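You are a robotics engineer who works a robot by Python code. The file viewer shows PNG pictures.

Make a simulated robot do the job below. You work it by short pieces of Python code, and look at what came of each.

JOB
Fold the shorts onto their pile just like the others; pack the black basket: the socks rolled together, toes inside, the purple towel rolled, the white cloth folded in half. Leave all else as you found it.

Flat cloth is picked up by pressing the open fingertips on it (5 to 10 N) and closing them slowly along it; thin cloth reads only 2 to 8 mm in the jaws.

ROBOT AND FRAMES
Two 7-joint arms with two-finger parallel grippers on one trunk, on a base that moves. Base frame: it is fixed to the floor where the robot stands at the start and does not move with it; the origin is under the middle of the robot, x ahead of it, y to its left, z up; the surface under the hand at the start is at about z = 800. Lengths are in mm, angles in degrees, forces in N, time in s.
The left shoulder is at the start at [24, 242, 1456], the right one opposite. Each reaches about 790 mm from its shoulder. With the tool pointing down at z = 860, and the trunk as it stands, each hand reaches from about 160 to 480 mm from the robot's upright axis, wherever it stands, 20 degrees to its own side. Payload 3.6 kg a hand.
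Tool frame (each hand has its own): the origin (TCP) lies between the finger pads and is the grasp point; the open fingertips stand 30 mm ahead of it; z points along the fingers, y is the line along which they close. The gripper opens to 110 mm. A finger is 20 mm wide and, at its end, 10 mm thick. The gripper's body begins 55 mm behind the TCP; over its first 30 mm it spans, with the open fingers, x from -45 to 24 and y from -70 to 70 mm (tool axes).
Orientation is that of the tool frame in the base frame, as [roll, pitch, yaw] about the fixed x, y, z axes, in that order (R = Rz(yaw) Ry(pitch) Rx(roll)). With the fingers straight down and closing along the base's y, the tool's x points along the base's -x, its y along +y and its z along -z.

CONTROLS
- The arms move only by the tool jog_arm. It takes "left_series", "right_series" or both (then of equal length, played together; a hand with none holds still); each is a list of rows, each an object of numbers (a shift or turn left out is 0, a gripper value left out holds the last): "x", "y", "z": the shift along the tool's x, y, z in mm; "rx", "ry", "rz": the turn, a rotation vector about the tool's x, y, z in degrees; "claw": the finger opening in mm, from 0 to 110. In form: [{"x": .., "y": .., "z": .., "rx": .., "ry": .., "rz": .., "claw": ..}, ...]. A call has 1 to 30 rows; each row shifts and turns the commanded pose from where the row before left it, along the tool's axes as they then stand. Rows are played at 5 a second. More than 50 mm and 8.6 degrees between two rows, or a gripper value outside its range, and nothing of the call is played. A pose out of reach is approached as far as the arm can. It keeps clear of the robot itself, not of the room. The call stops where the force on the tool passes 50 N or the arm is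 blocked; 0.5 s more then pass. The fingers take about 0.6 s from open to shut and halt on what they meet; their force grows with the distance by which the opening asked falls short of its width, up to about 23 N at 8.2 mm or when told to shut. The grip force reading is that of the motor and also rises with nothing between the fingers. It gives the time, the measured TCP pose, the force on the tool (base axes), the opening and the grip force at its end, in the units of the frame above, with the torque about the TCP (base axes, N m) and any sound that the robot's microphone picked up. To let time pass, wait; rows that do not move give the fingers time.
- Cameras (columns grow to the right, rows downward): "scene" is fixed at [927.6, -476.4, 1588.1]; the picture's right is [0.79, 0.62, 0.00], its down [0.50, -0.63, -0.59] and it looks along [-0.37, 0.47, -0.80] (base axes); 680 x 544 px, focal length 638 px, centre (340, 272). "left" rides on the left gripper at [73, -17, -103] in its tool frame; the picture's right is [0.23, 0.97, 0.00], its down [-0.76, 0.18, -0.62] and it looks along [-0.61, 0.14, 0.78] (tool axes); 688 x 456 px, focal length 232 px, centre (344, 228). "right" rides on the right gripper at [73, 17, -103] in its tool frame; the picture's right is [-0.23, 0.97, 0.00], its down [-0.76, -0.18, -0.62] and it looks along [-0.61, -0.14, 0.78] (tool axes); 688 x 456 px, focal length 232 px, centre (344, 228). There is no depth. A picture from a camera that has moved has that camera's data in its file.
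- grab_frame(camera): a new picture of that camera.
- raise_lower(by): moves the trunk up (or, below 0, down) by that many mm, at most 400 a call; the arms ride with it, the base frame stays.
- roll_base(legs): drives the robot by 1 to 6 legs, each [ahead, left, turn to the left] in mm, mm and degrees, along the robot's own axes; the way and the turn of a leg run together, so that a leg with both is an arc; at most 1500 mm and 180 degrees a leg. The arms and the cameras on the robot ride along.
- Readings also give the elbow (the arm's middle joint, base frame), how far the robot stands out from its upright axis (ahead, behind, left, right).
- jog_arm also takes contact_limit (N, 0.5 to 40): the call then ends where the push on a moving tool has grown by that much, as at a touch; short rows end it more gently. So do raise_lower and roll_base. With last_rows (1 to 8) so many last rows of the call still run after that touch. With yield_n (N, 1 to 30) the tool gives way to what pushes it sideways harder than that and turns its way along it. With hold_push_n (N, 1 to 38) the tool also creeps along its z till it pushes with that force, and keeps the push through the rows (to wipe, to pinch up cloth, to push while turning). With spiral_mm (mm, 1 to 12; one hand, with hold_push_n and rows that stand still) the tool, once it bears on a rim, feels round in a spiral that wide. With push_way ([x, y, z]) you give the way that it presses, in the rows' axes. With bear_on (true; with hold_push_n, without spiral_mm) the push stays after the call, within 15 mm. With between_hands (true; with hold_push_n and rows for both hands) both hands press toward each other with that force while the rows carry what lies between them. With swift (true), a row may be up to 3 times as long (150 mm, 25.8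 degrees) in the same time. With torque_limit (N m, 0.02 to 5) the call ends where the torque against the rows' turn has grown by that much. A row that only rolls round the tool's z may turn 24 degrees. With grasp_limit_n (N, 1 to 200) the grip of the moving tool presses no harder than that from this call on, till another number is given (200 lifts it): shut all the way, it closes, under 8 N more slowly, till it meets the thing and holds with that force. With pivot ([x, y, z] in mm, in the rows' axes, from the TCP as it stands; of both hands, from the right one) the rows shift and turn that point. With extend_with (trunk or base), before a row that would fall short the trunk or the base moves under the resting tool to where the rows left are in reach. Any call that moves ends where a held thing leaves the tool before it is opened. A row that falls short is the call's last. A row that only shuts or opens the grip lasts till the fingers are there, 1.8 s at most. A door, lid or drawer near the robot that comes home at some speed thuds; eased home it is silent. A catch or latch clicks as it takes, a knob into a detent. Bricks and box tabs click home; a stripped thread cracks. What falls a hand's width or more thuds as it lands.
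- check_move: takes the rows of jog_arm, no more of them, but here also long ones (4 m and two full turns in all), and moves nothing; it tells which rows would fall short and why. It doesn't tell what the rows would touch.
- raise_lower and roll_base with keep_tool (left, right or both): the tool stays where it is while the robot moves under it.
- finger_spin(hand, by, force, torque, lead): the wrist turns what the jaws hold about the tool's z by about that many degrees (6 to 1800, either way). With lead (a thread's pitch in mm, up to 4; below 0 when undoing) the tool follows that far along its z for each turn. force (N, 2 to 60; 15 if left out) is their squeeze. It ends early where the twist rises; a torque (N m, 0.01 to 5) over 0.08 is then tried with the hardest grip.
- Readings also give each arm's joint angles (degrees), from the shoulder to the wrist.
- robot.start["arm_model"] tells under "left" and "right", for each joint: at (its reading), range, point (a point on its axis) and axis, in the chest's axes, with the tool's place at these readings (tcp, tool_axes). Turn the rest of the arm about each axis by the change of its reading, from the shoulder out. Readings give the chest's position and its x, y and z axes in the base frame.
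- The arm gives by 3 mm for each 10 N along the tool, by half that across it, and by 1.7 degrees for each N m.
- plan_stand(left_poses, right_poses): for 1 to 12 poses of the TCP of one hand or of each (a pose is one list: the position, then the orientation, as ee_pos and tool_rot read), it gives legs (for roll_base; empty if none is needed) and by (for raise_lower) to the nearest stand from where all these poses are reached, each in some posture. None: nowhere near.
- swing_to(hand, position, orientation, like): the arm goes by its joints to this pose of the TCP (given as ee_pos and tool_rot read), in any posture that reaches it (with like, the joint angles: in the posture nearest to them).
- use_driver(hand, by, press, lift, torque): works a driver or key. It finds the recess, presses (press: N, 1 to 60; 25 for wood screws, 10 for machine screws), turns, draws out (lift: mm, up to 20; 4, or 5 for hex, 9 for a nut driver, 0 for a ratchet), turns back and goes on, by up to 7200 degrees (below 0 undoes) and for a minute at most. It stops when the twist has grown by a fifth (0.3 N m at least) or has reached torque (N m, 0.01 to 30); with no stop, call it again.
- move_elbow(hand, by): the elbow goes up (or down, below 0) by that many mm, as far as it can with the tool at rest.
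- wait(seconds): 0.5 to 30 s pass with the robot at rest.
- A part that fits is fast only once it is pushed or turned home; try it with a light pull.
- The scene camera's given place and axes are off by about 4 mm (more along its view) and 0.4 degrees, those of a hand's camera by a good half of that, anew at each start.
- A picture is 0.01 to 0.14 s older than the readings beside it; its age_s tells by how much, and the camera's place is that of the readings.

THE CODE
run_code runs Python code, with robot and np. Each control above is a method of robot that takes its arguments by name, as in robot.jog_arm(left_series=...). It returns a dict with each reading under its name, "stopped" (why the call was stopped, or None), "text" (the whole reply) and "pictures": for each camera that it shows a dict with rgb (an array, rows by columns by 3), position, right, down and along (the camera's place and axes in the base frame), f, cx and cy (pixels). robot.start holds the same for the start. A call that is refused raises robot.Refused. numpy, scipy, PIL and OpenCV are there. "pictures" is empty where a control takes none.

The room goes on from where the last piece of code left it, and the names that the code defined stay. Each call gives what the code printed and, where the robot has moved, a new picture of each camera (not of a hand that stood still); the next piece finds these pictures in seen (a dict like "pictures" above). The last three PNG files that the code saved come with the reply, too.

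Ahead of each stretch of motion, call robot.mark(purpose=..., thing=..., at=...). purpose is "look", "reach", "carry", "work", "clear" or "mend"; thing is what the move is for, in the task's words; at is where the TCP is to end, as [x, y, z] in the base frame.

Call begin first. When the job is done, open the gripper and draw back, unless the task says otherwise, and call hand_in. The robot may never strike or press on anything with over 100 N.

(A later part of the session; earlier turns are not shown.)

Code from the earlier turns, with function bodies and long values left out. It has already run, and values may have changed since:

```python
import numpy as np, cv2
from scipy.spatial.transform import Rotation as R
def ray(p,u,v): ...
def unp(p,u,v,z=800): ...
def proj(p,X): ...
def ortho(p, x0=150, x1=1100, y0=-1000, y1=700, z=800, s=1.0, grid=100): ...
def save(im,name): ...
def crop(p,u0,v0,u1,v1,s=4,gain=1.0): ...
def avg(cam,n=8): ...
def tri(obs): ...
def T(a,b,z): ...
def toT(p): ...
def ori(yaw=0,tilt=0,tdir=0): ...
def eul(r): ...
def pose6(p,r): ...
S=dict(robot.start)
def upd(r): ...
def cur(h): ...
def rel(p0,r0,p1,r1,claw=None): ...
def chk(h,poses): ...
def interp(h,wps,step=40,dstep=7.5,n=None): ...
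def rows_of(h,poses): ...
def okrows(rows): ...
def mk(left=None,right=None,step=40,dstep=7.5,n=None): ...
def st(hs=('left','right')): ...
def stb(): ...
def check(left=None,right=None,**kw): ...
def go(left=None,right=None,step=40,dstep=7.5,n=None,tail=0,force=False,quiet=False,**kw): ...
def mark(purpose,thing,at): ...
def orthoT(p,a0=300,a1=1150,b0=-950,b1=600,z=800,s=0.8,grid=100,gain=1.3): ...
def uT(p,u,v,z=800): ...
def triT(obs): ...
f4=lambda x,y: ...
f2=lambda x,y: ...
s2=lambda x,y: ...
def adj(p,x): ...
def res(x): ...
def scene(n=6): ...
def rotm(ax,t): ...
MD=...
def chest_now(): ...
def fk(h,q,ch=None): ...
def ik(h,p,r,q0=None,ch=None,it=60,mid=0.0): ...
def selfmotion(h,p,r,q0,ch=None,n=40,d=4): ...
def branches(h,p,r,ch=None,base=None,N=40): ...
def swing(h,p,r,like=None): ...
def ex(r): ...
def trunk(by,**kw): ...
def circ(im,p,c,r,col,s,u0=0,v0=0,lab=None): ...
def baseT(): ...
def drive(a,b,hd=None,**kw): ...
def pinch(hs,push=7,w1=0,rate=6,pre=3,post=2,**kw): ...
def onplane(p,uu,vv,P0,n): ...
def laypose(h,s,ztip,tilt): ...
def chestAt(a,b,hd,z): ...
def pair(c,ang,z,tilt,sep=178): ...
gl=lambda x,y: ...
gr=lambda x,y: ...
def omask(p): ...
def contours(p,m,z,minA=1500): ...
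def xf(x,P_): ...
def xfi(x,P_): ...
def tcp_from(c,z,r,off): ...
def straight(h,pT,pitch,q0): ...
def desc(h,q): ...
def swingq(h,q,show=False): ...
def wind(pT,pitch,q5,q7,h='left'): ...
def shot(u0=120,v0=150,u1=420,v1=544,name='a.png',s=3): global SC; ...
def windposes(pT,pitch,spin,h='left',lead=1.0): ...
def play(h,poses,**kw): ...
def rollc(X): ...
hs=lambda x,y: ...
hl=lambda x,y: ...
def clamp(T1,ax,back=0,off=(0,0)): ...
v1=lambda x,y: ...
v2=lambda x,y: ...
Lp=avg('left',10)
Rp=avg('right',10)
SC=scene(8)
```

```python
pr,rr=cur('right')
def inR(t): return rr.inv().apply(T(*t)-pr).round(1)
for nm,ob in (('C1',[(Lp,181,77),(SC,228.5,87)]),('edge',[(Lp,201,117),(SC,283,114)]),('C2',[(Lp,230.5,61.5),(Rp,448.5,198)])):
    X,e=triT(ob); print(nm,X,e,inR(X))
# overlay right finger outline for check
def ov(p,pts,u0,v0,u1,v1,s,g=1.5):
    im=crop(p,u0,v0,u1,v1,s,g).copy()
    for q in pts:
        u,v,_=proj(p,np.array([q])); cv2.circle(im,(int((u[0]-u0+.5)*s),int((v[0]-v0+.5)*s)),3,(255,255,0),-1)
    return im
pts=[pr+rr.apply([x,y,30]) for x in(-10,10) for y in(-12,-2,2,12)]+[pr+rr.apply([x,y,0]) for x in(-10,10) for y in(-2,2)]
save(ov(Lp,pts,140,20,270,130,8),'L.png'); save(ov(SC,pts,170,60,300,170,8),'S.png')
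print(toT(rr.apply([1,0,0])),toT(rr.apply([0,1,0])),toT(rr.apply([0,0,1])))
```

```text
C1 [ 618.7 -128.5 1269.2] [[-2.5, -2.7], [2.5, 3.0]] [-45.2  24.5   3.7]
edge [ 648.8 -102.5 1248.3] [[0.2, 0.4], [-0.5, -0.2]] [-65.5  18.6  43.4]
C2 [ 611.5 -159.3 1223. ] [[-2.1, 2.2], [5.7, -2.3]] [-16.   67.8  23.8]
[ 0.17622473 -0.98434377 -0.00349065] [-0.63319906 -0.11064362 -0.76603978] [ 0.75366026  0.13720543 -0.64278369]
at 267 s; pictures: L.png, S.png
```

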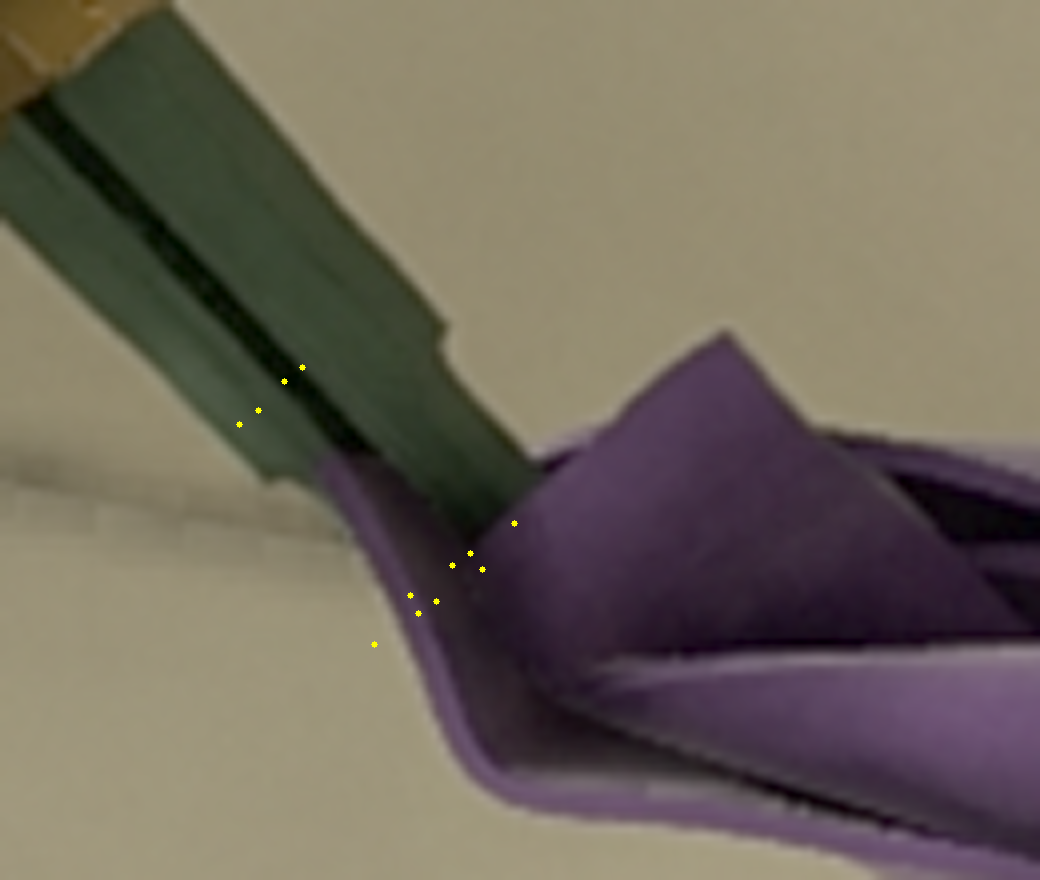

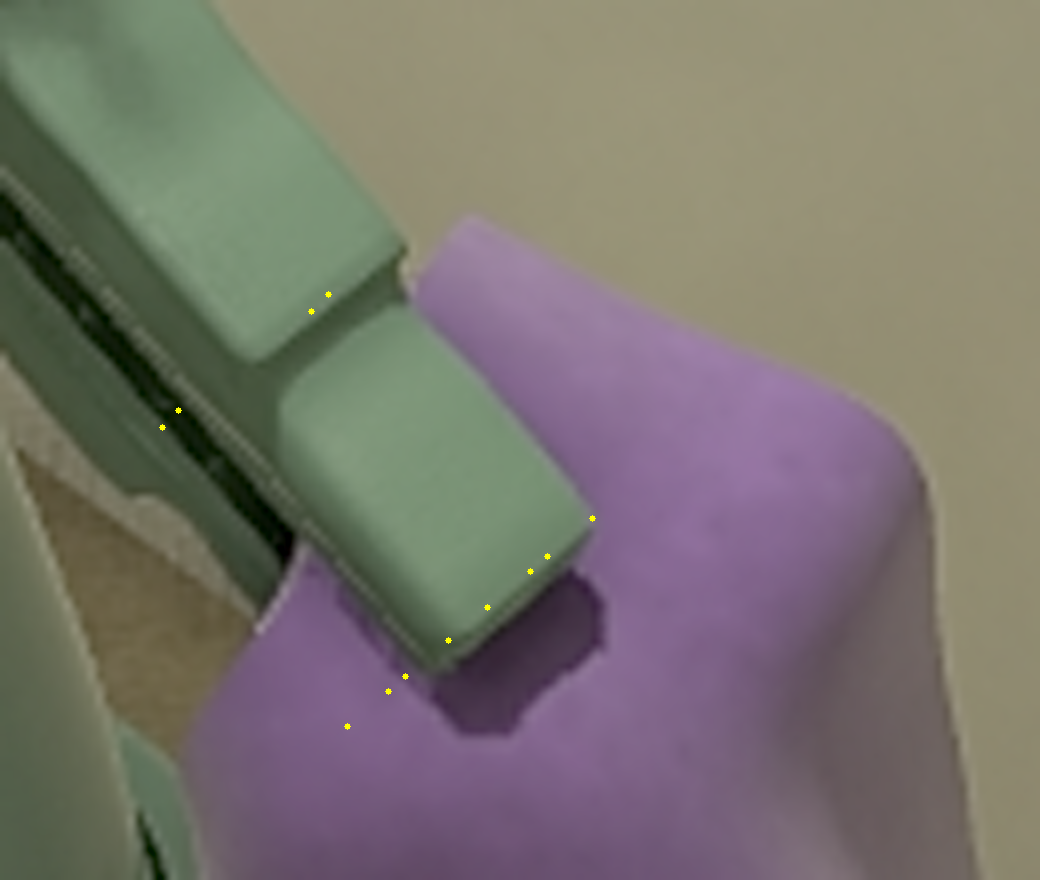

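```python
pr,rr=cur('right')
zl=rr.apply([1,0,0]); yl=rr.apply([0,1,0]); rl=R.from_matrix(np.array([np.cross(yl,zl),yl,zl]).T)
rl=rl*R.from_euler('x',0,degrees=True)
pg=pr+rr.apply([-49,6,18])
pre=pg-zl*55
q,err,pts=ik('left',pg,rl); print(err,desc('left',q))
print(check(left=[(pre,rl,60),(pg,rl,60)]))
mark('reach','purple towel',pg)
go(left=[(pre,rl,60)],tail=1)
Lp=avg('left',6); SC=scene(4)
pl,_=cur('left')
pts=[pg+rl.apply([x,y,30]) for x in(-10,10) for y in(-30,30,40)]
save(ov(Lp,pts,160,40,520,300,3),'L.png'); save(ov(SC,pts,170,0,400,170,4),'S.png')
```

```text
0.02863075539449389 [34, -21, 4, 61, 94, -87, 71] tcp [ 640. -121. 1274.] elb [ 321.  110. 1275.] dir -80 pitch -0 cam 50 px [256.  93.]
every row is in reach
["left joints allow a turn about the tool's z of: [50.0, -100.0]"]
left T [ 630.2  -67.3 1274.7] z [ 0.18 -0.98 -0.  ] y [-0.63 -0.11 -0.77] w 59.8 g 0.0 F [-0.1 -0.8  0.1] q [30, -11, -4, 70, 104, -87, 77] elb [ 310.  159. 1250.]
at 269 s; pictures: scene, left, L.png, S.png
```

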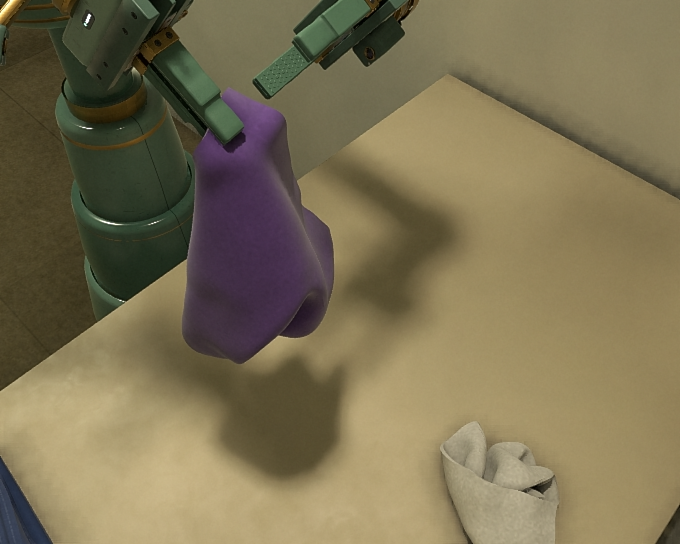

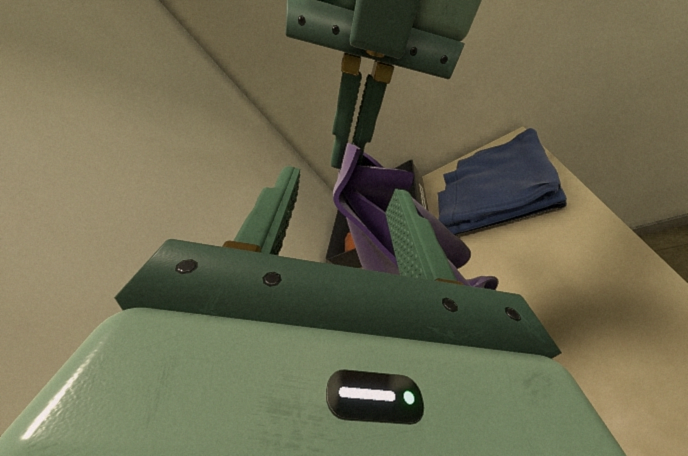

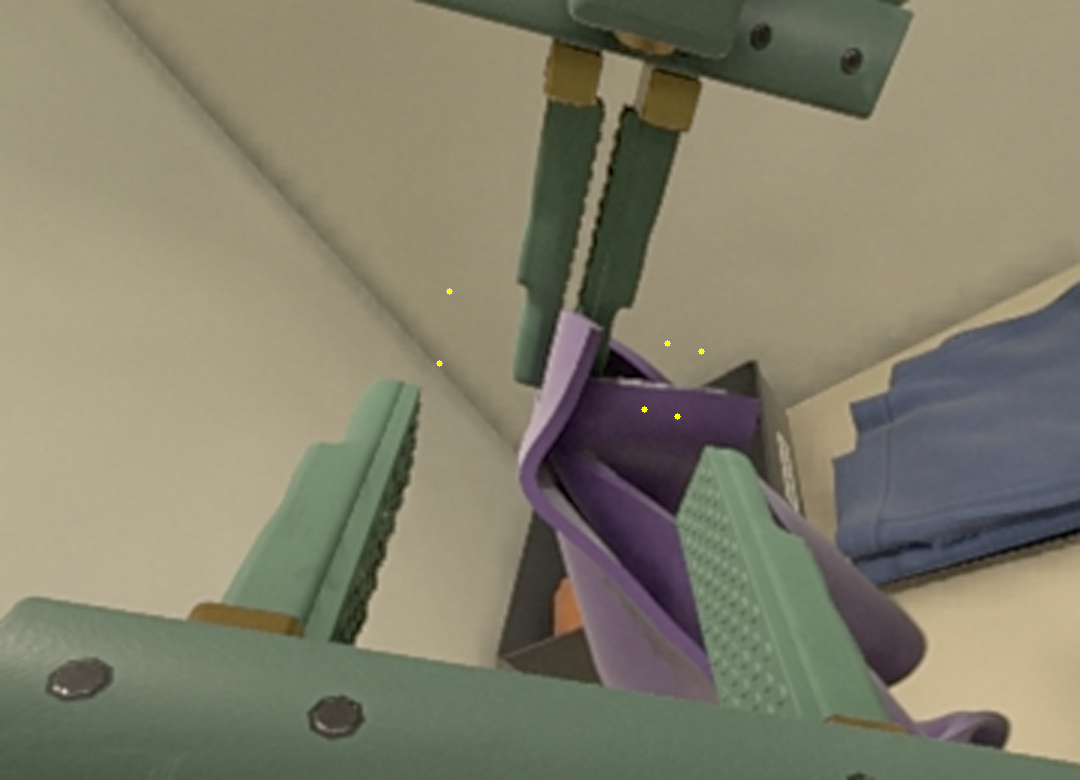

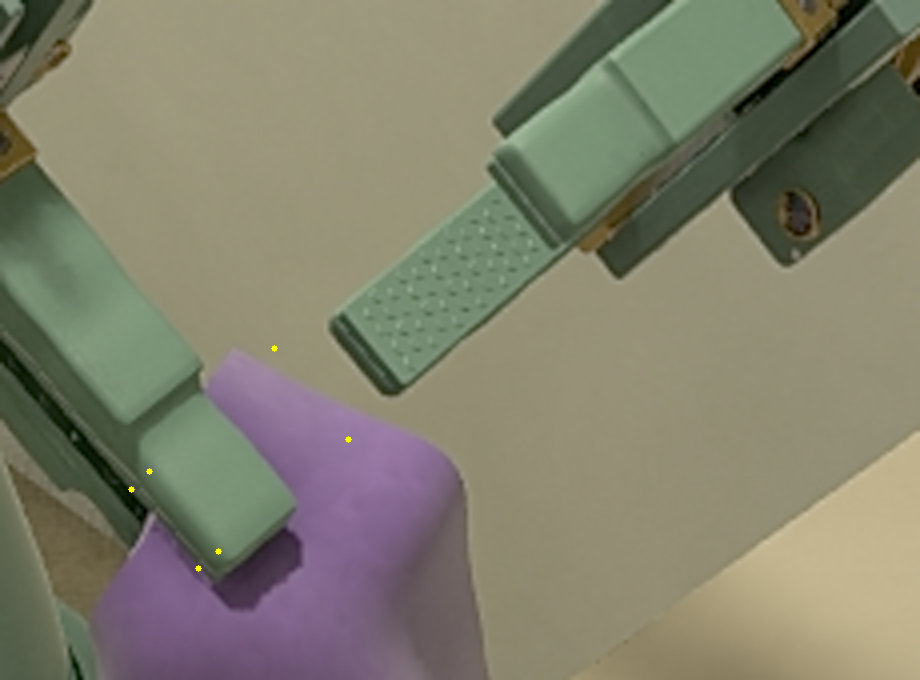

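```python
X,e=triT([(Lp,359.5,150),(SC,228.5,87)]); print(X,e,inR(X))
pg2=pr+rr.apply([-47,4,19])
mark('reach','purple towel',pg2)
go(left=[(pg2,rl,54)],step=25,contact_limit=8)
r=upd(robot.jog_arm(left_series=[{'claw':35},{'claw':18},{'claw':0},{'x':0},{'x':0}],grasp_limit_n=200)); ex(r); st(['left','right'])
Lp=avg('left',4); save(crop(Lp,220,60,480,260,4,1.5),'L.png')
```

```text
[ 624.9 -134.2 1278.1] [[0.2, -0.6], [0.5, 0.3]] [-38.6  14.4   1.9]
["left joints allow a turn about the tool's z of: [80.0, -130.0]"]
left T [ 643.2 -122.9 1274.1] z [ 0.18 -0.98 -0.  ] y [-0.63 -0.11 -0.77] w 53.8 g 0.0 F [-0.  -0.5  0.3] q [35, -14, -10, 60, 103, -77, 69] elb [ 330.  143. 1270.]
left T [ 642.7 -122.7 1273.1] z [ 0.17 -0.99 -0.01] y [-0.64 -0.11 -0.76] w 3.2 g 23.1 F [-2.2 -0.8  0. ] q [35, -13, -10, 60, 103, -77, 69] elb [ 331.  143. 1270.]
right T [ 640.  -171.2 1290.7] z [ 0.76  0.14 -0.64] y [-0.63 -0.11 -0.77] w 4.1 g 22.9 F [2.2 0.8 2. ] q [34, 24, -35, 113, 46, -98, -27] elb [ 317. -376. 1274.]
at 274 s; pictures: scene, left, L.png
```

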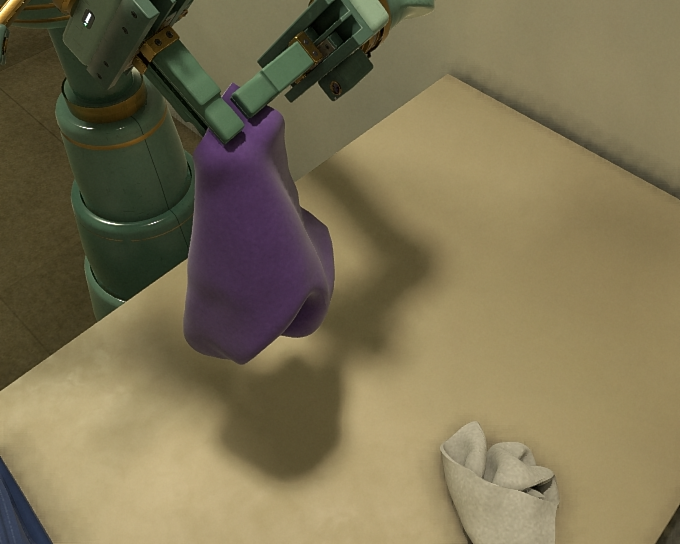

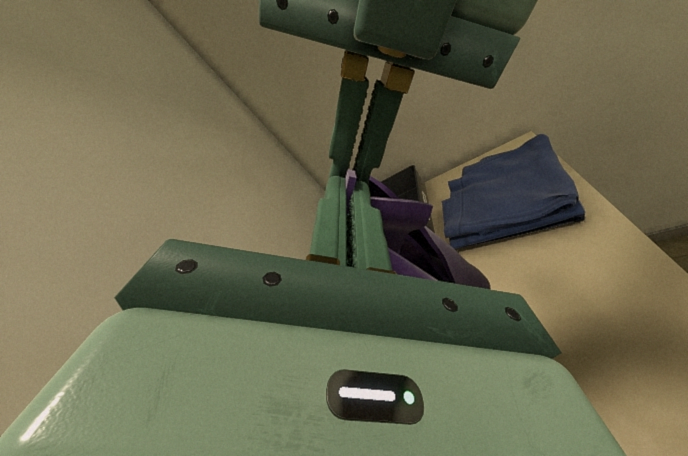

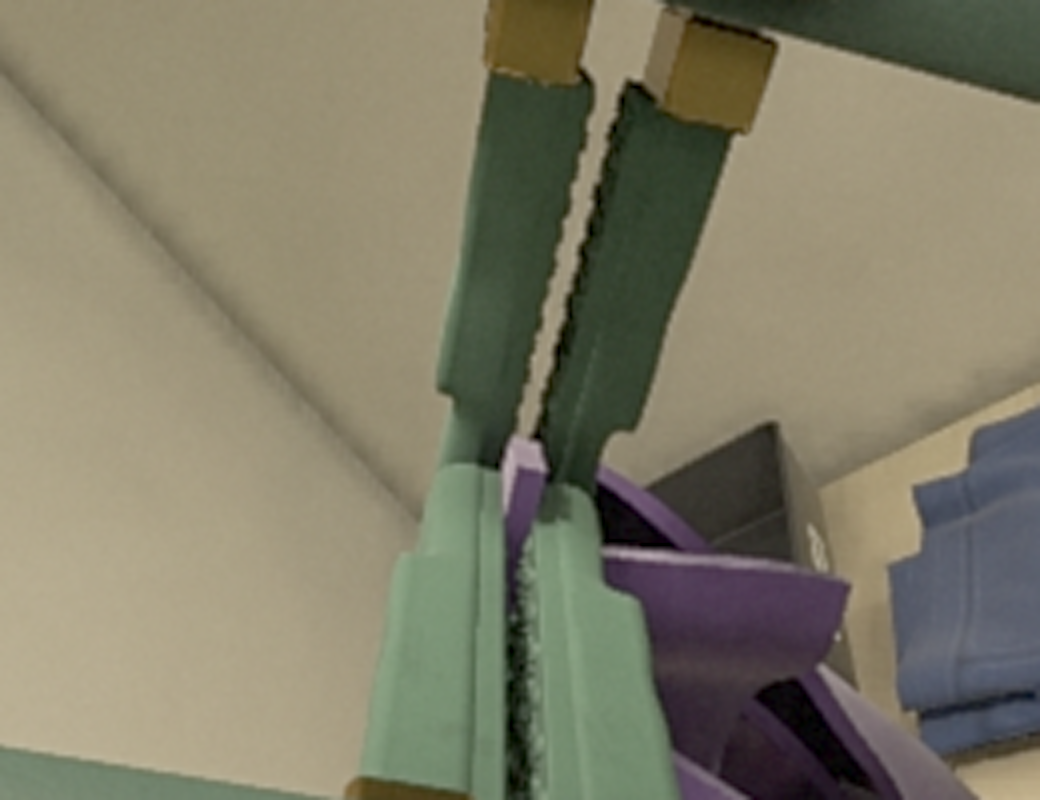

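```python
pr,rr=cur('right')
r2=ori(140,75,50)
tg=T(540,-340,1120)
q,err,pts=ik('right',tg,r2); print(err,desc('right',q))
mark('clear','purple towel',tg)
r=upd(robot.jog_arm(right_series=[{'claw':18},{'claw':30},{'x':0}])); ex(r)
go(right=[(pr+rr.apply([12,0,-50]),rr,36),(T(555,-270,1260),ori(120,62,30),50),(tg,r2,60)],tail=3)
st(['left'])
Lp=avg('left',4); Rp=avg('right',4); SC=scene(4)
```

```text
0.008512058088077085 [40, 66, -89, 82, 17, 44, -72] tcp [ 540. -340. 1120.] elb [ 235. -535. 1383.] dir 50 pitch -15 cam 90 px [  9. 295.]
["right joints allow a turn about the tool's z of: [360.0, -20.0]"]
right T [ 540.5 -340.6 1120.2] z [ 0.62  0.74 -0.26] y [-0.17 -0.2  -0.97] w 60.1 g 0.0 F [0.1 1.4 1.2] q [-4, 38, -3, 82, 134, -59, -167] elb [ 146. -452. 1252.]
left T [ 643.4 -122.6 1273.9] z [ 0.18 -0.98 -0.01] y [-0.64 -0.11 -0.76] w 3.1 g 22.7 F [ 0.2 -0.7  0. ] q [35, -13, -10, 60, 103, -77, 70] elb [ 331.  143. 1270.]
at 278 s; pictures: scene, right
```

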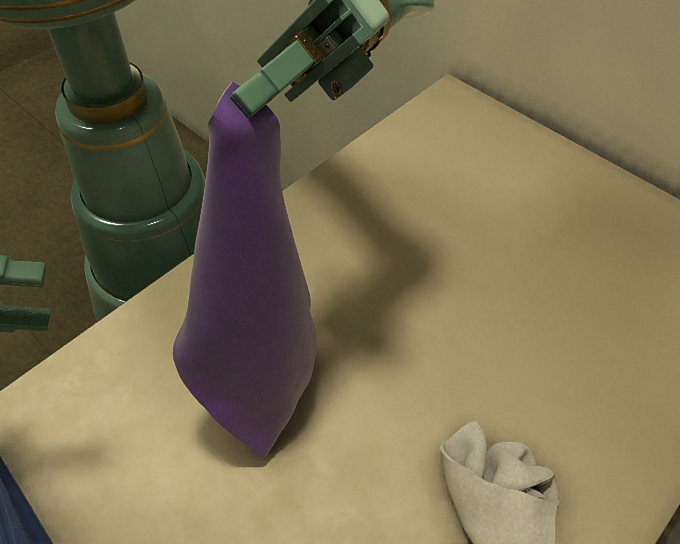

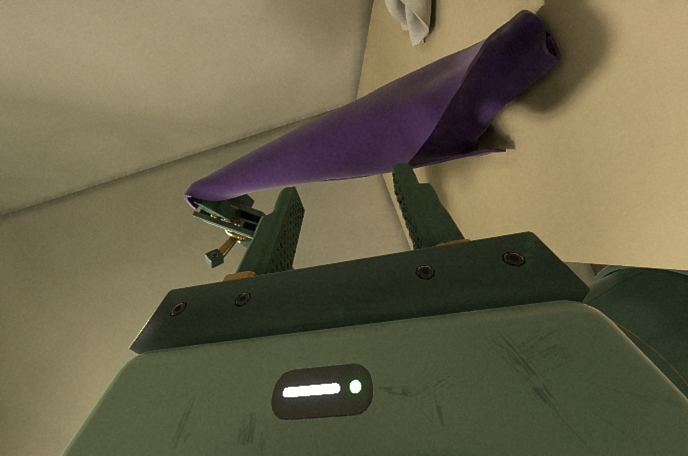

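```python
Lp=avg('left',8); Rp=avg('right',10); SC=scene(6)
save(crop(Rp,300,0,600,220,4.5,1.9),'R.png'); save(crop(Lp,300,120,600,340,4,1.7),'L.png'); save(crop(SC,140,220,360,480,4,1.6),'S.png')
```

```text
at 279 s; pictures: R.png, L.png, S.png
```

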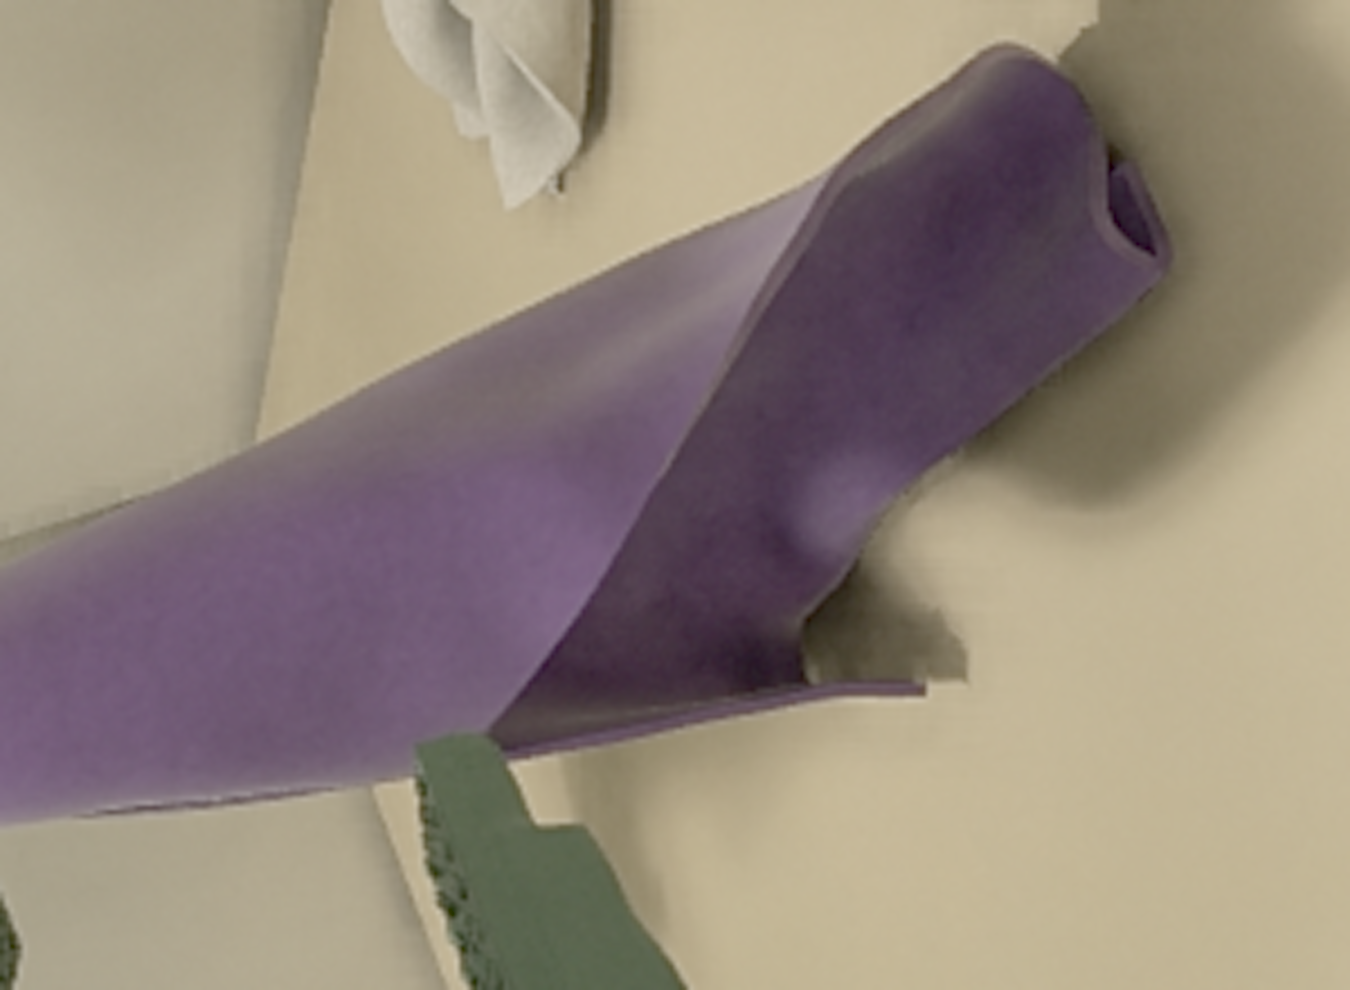

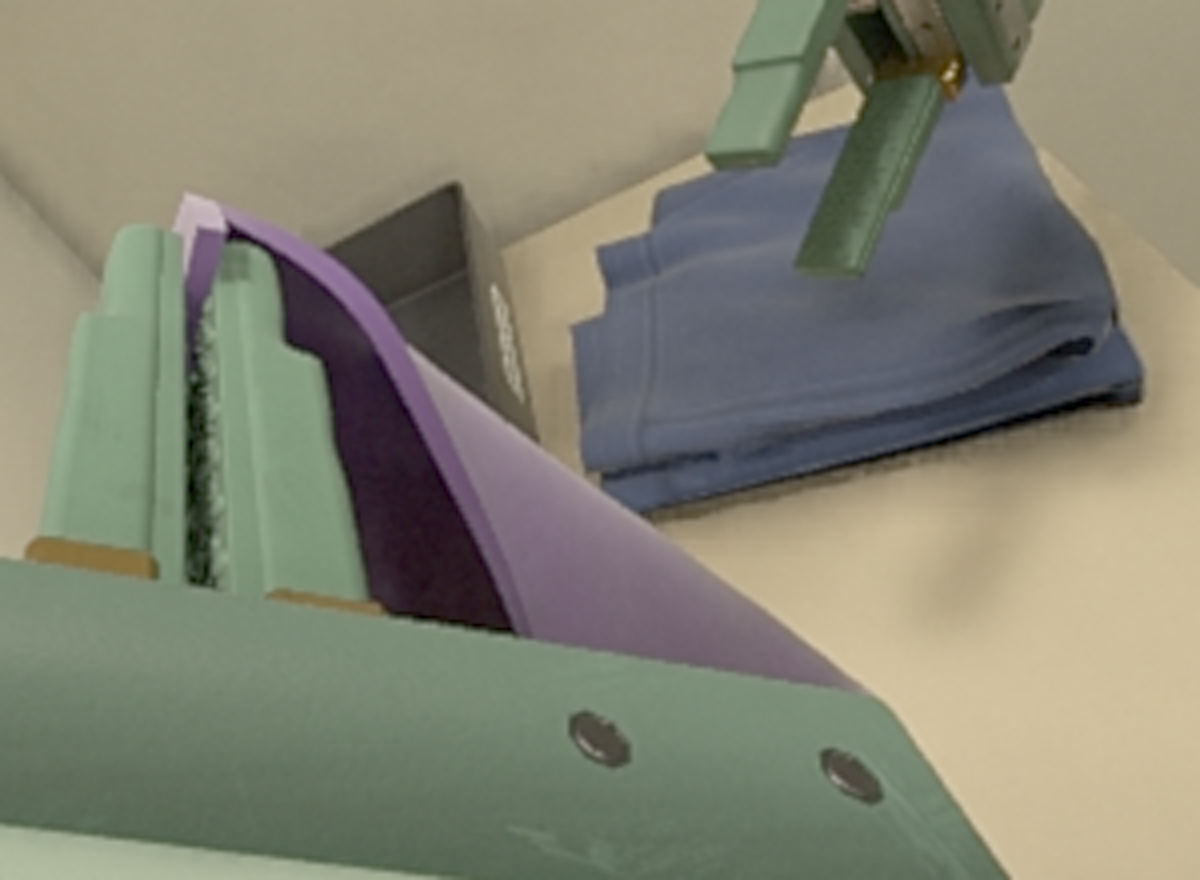

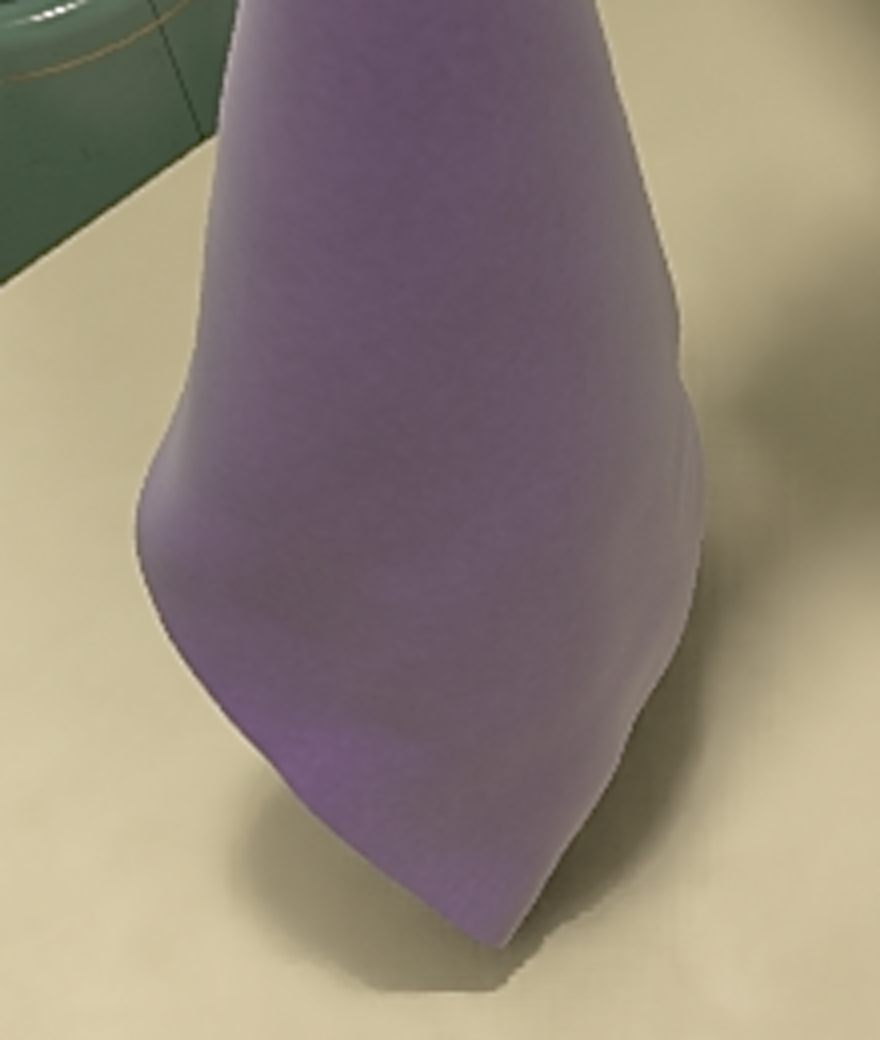

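```python
print(MD['left']['rng'].tolist(),MD['right']['rng'].tolist())
pl,rl=cur('left')
r1=R.from_euler('z',75,degrees=True)*rl
t1=T(650,-40,1345)
q,err,pts=ik('left',t1,r1); print(err,desc('left',q))
mark('carry','purple towel',t1)
go(left=[(T(645,-100,1325),R.from_euler('z',20,degrees=True)*rl),(t1,r1)],step=25,dstep=6,tail=2)
r=upd(robot.wait(seconds=1.5))
Rp=avg('right',6); SC=scene(4)
save(crop(Rp,150,0,600,300,3,1.7),'R.png')
```

```text
[[-66.0, 170.0], [-23.0, 147.0], [-147.0, 147.0], [2.0, 144.0], [-164.0, 164.0], [-164.0, 164.0], [-172.0, 172.0]] [[-66.0, 170.0], [-23.0, 147.0], [-147.0, 147.0], [2.0, 144.0], [-164.0, 164.0], [-164.0, 164.0], [-172.0, 172.0]]
3.3775700966604565 [13, -21, -27, 99, -38, -41, 170] tcp [ 650.  -39. 1345.] elb [ 224.   96. 1228.] dir -6 pitch -0 cam 50 px [340. -30.]
["left joints allow a turn about the tool's z of: [230.0, -190.0]"]
left T [ 649.6  -40.1 1345.3] z [ 1.   -0.09 -0.01] y [-0.06 -0.64 -0.76] w 3.1 g 23.2 F [ 0.4 -0.5 -0.9] q [68, 13, -94, 99, 126, 100, 15] elb [ 421.  261. 1383.]
at 285 s; pictures: scene, left, R.png
```

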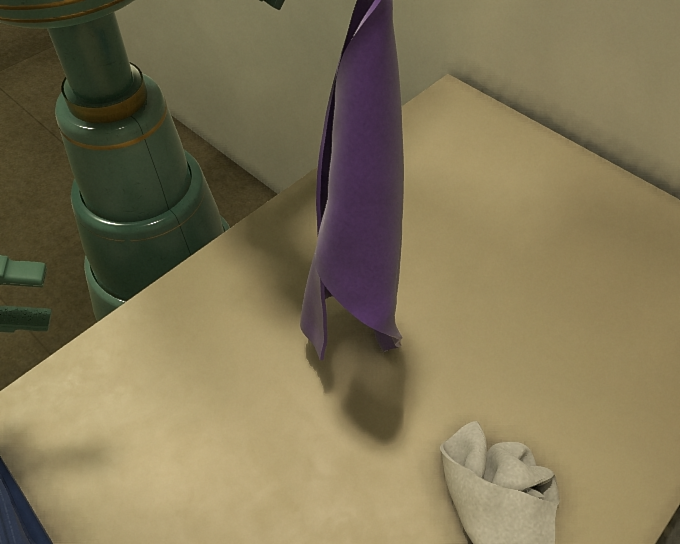

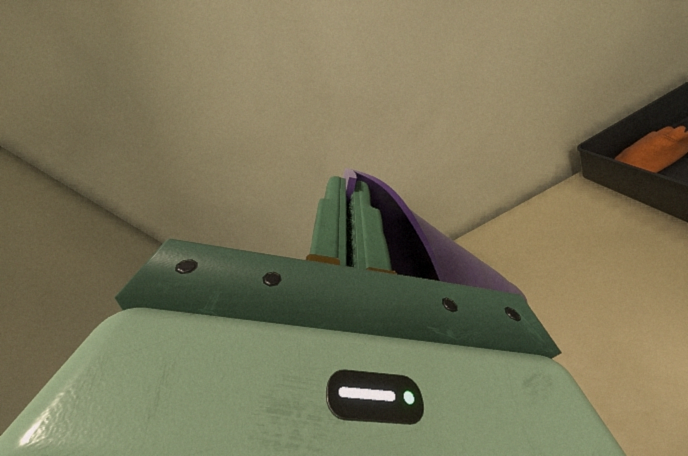

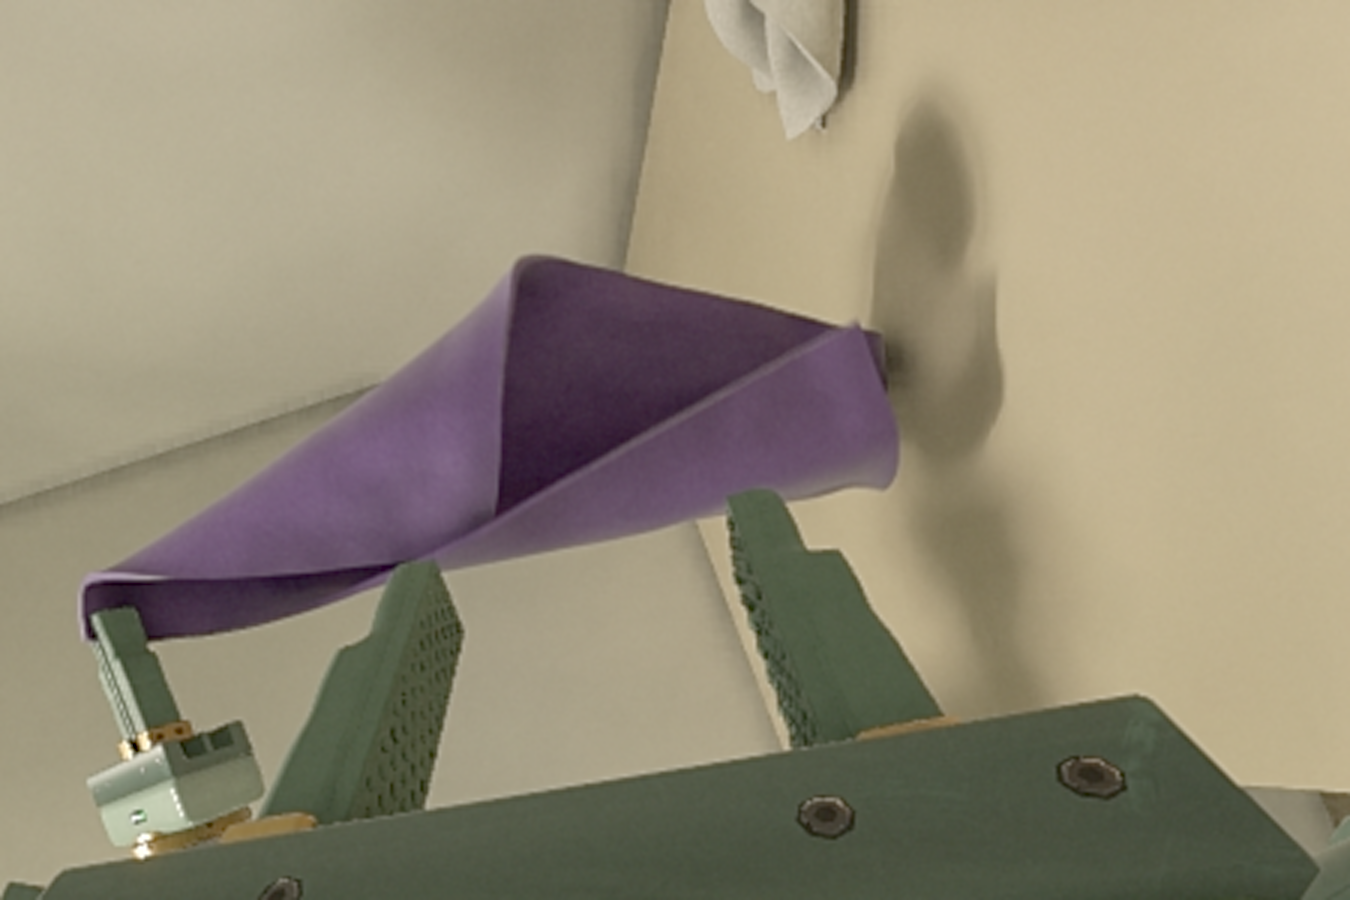

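```python
def dpc(d,p,c=0):
    """fingers toward table azimuth d, pitch p (neg = down), camera rolled c about z from up"""
    return ori(d+180,90+p,d)*R.from_euler('z',c,degrees=True)
r1=dpc(-30,-35,-12); t1=T(650,-20,1345)
q,err,pts=ik('left',t1,r1); print(err,desc('left',q))
mark('carry','purple towel',t1)
go(left=[(t1,r1)],step=25,dstep=7,tail=2)
r=upd(robot.wait(seconds=1.5))
Rp=avg('right',6); SC=scene(4)
save(crop(Rp,150,0,600,300,3,1.7),'R.png')
```

```text
0.0014367411835034857 [36, -4, -27, 104, 162, 98, -12] tcp [ 650.  -20. 1345.] elb [ 337.  185. 1265.] dir -30 pitch -35 cam -12 px [358. -39.]
["left joints allow a turn about the tool's z of: [160.0, -40.0]"]
left T [ 650.4  -18.9 1344.7] z [ 0.71 -0.41 -0.57] y [-0.39 -0.91  0.17] w 3.0 g 23.2 F [ 0.2 -0.4 -0.5] q [38, -1, -30, 104, 164, 97, -9] elb [ 342.  199. 1268.]
at 290 s; pictures: scene, left, R.png
```

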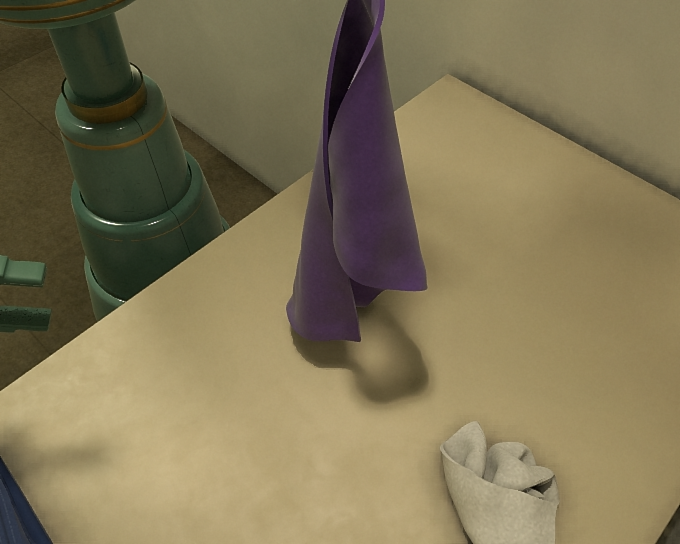

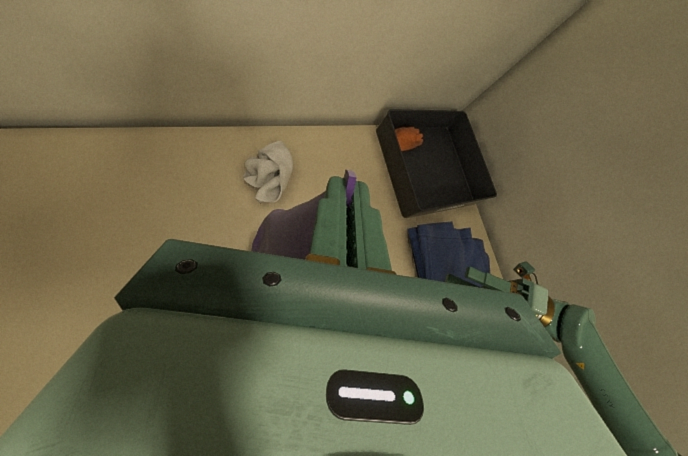

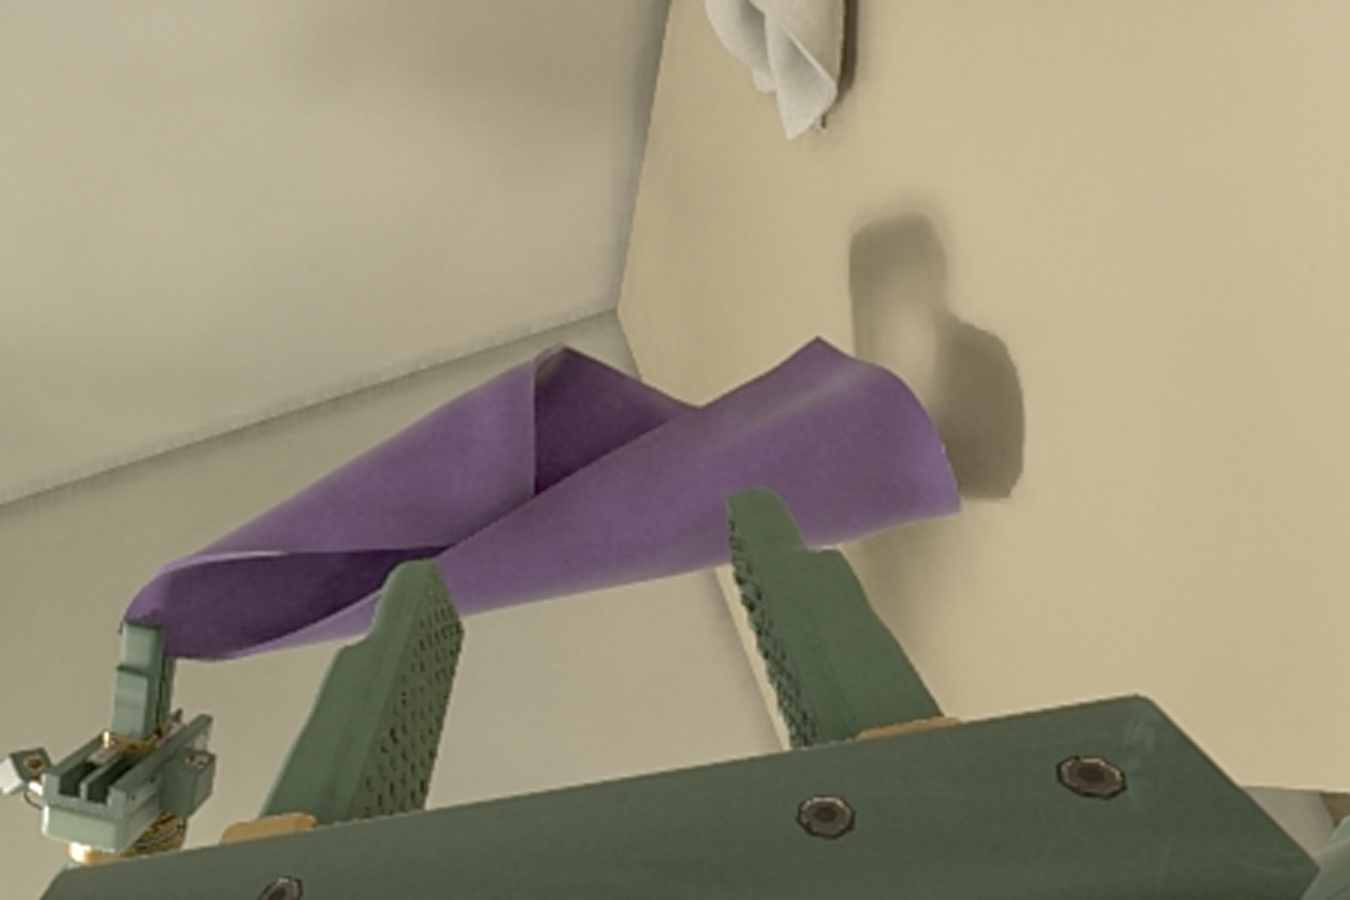

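```python
Rp=avg('right',8); SC=scene(6)
print('C4',triT([(Rp,423,112.5),(SC,359.5,341)]))
print('bend',triT([(Rp,469.5,170),(SC,288,316)]), triT([(Rp,469.5,170),(SC,292,333)]))
print('tip',triT([(Rp,338,115),(SC,427,289)]))
def match(pa,ua,va,pb,curve):
    c=np.array(curve,float); best=None
    for i in range(len(c)-1):
        for f in np.linspace(0,1,21):
            u,v=c[i]*(1-f)+c[i+1]*f; X,e=tri([(pa,ua,va),(pb,u,v)]); s=sum(np.linalg.norm(x) for x in e)
            if best is None or s<best[0]: best=(s,toT(X).round(),(round(u,1),round(v,1)))
    return best
for u,v in [(405,124),(385,135),(330,164),(298,183)]: print('long',match(Rp,u,v,SC,[(359.5,341),(356,310),(351,278),(336,240),(330,190),(329,140),(330,90)]))
for u,v in [(436,120),(447,125),(460,143),(468,160)]: print('short',match(Rp,u,v,SC,[(359.5,341),(340,339),(320,341),(300,339),(292,332),(287,315)]))
save(crop(SC,260,200,450,380,5,1.6),'S.png'); save(crop(Rp,360,80,500,200,7,1.7),'R.png')
```

```text
C4 (array([703.9, -48.2, 886.1]), [[-0.2, 0.6], [0.0, 0.9]])
bend (array([577.9, -61. , 840.5]), [[2.8, -5.3], [-1.3, -7.1]]) (array([587.1, -66.1, 834.3]), [[5.6, -12.0], [-3.3, -15.6]])
tip (array([ 766.3,  -18.1, 1034.6]), [[-0.0, 0.0], [-0.0, 0.2]])
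long (np.float64(0.5398345637668169), array([696., -46., 925.]), (np.float64(357.2), np.float64(320.8)))
long (np.float64(0.30000000000000004), array([687., -46., 969.]), (np.float64(353.8), np.float64(295.6)))
long (np.float64(0.5398345637668169), array([ 665.,  -57., 1087.]), (np.float64(334.2), np.float64(225.0)))
long (np.float64(0.28284271247461906), array([ 652.,  -51., 1153.]), (np.float64(329.6), np.float64(170.0)))
short (np.float64(0.0), array([683., -48., 866.]), (np.float64(347.8), np.float64(339.8)))
short (np.float64(0.0), array([668., -46., 848.]), (np.float64(340.0), np.float64(339.0)))
short (np.float64(0.0), array([617., -88., 866.]), (np.float64(290.8), np.float64(327.8)))
short (np.float64(2.433328632546486), array([589., -70., 850.]), (np.float64(287.0), np.float64(315.0)))
at 291 s; pictures: S.png, R.png
```

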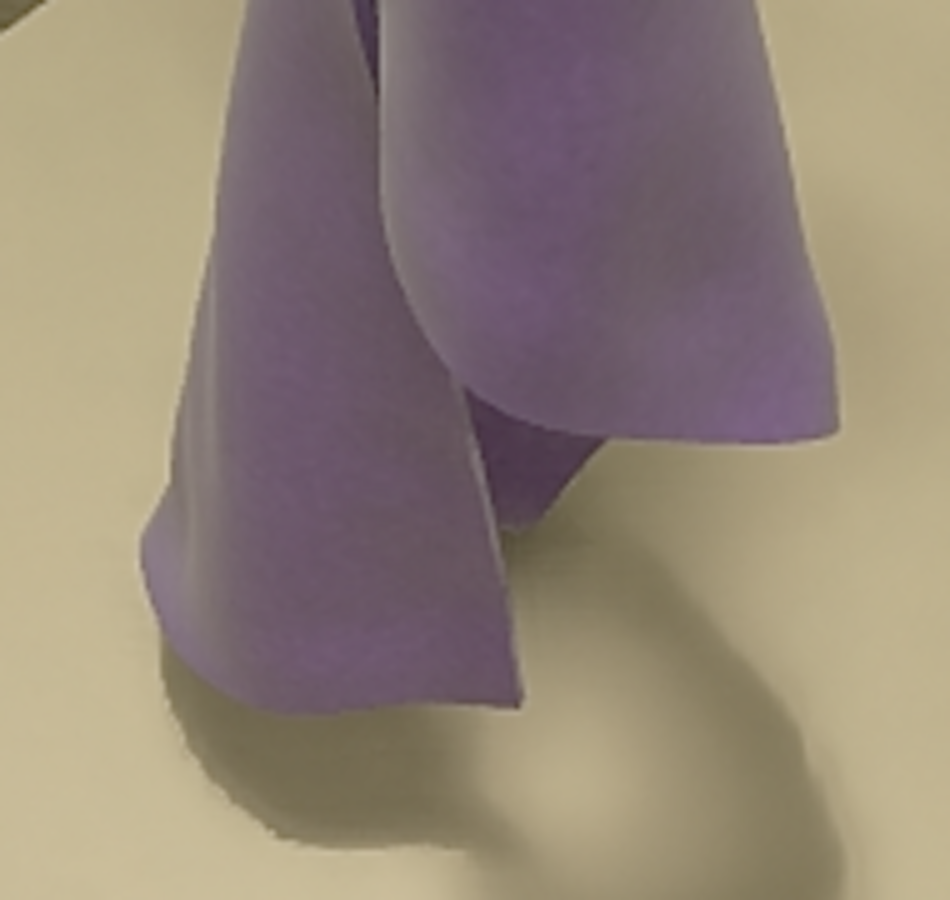

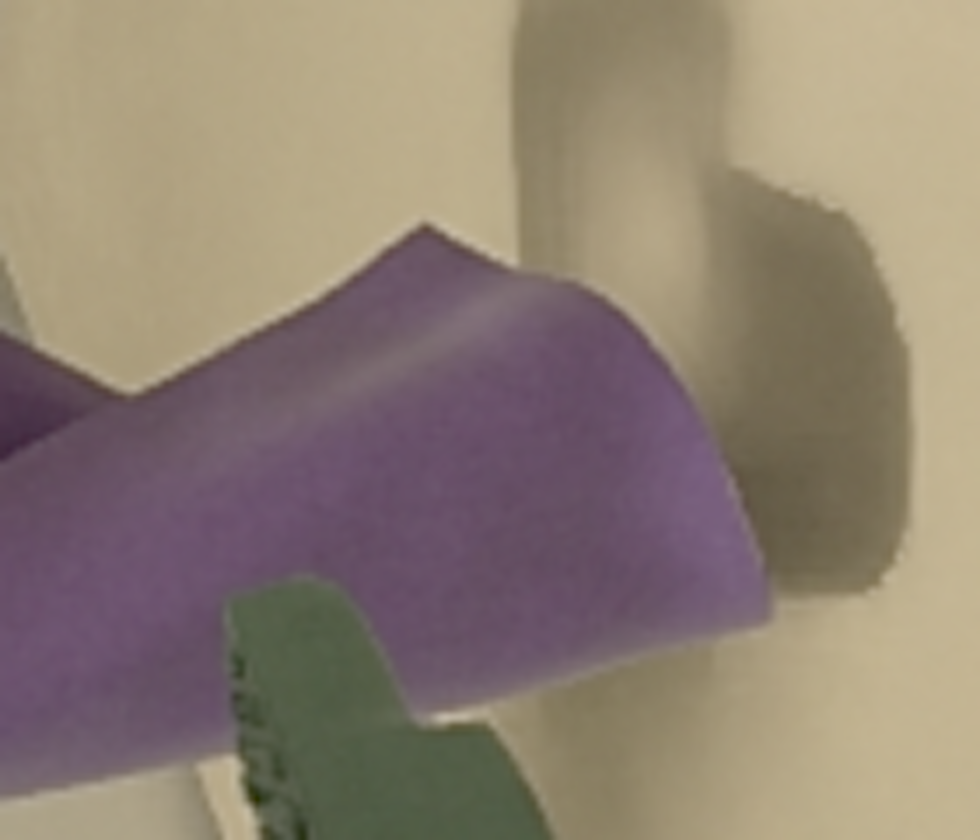

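```python
W1=[(T(610,0,1390),dpc(10,-55,-5)),(T(560,30,1430),dpc(70,-78,0)),(T(520,40,1450),dpc(130,-85,0))]
print(check(left=W1))
q=np.array(S['left_joint angles'])
for p_,r_,_ in interp('left',W1,n=12):
    q,err,pts=ik('left',p_,r_,q); print(round(err,1),desc('left',q))
for q,pts in branches('left',*W1[-1]): print('  ',desc('left',q))
```

```text
left hand would fall short: row 10, 11, 12, 13, 14, 15, 16, 17, 18, 19, 20, 21, 22 (row 10: joint 5, 6 at its end (1 is at the shoulder); short by 8.0 mm and 6.0 degrees; another posture of the arm reaches the last pose; with extend_with the robot looks for a place from which the rows are in reach)
0.0 [44, -1, -36, 105, 150, 116, -3] tcp [ 636.  -13. 1362.] elb [ 367.  198. 1293.] dir -18 pitch -42 cam -12 px [352. -71.]
0.0 [54, 1, -43, 102, 140, 138, 0] tcp [ 623.   -7. 1377.] elb [ 397.  203. 1332.] dir -6 pitch -49 cam -10 px [ 345. -101.]
0.0 [66, 3, -53, 97, 134, 160, 1] tcp [ 610.   -0. 1390.] elb [ 426.  212. 1388.] dir 9 pitch -55 cam -5 px [ 340. -128.]
0.0 [77, 7, -63, 94, 152, 162, 21] tcp [ 598.    7. 1401.] elb [ 442.  231. 1444.] dir 19 pitch -60 cam -8 px [ 335. -153.]
11.6 [83, 8, -66, 92, 162, 162, 36] tcp [ 591.   14. 1408.] elb [ 445.  237. 1471.] dir 26 pitch -64 cam -14 px [ 334. -169.]
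49.8 [81, 8, -63, 91, 162, 162, 45] tcp [ 594.   18. 1406.] elb [ 444.  240. 1462.] dir 23 pitch -67 cam -28 px [ 341. -167.]
84.5 [78, 9, -60, 91, 162, 162, 55] tcp [ 595.   20. 1403.] elb [ 443.  242. 1452.] dir 18 pitch -70 cam -45 px [ 344. -163.]
108.5 [76, 9, -57, 92, 162, 162, 67] tcp [ 593.   20. 1402.] elb [ 441.  244. 1442.] dir 11 pitch -72 cam -65 px [ 342. -162.]
123.9 [75, 10, -55, 95, 162, 162, 81] tcp [ 587.   21. 1403.] elb [ 439.  249. 1434.] dir 4 pitch -72 cam -85 px [ 338. -166.]
136.5 [73, 10, -52, 97, 162, 162, 96] tcp [ 581.   22. 1403.] elb [ 436.  254. 1425.] dir -4 pitch -72 cam -106 px [ 332. -169.]
145.9 [71, 11, -50, 100, 162, 162, 110] tcp [ 573.   22. 1404.] elb [ 433.  257. 1416.] dir -12 pitch -71 cam -128 px [ 325. -173.]
151.6 [69, 11, -48, 103, 162, 162, 125] tcp [ 565.   21. 1404.] elb [ 430.  259. 1406.] dir -19 pitch -70 cam -149 px [ 316. -176.]
   [96, 17, -72, 91, 161, -151, 90] tcp [ 520.   40. 1450.] elb [ 438.  283. 1540.] dir 130 pitch -85 cam 0 px [ 292. -271.]
   [93, 16, -67, 91, -157, 162, 136] tcp [ 520.   40. 1450.] elb [ 441.  278. 1525.] dir 130 pitch -85 cam 0 px [ 292. -271.]
at 291 s; pictures: scene
```

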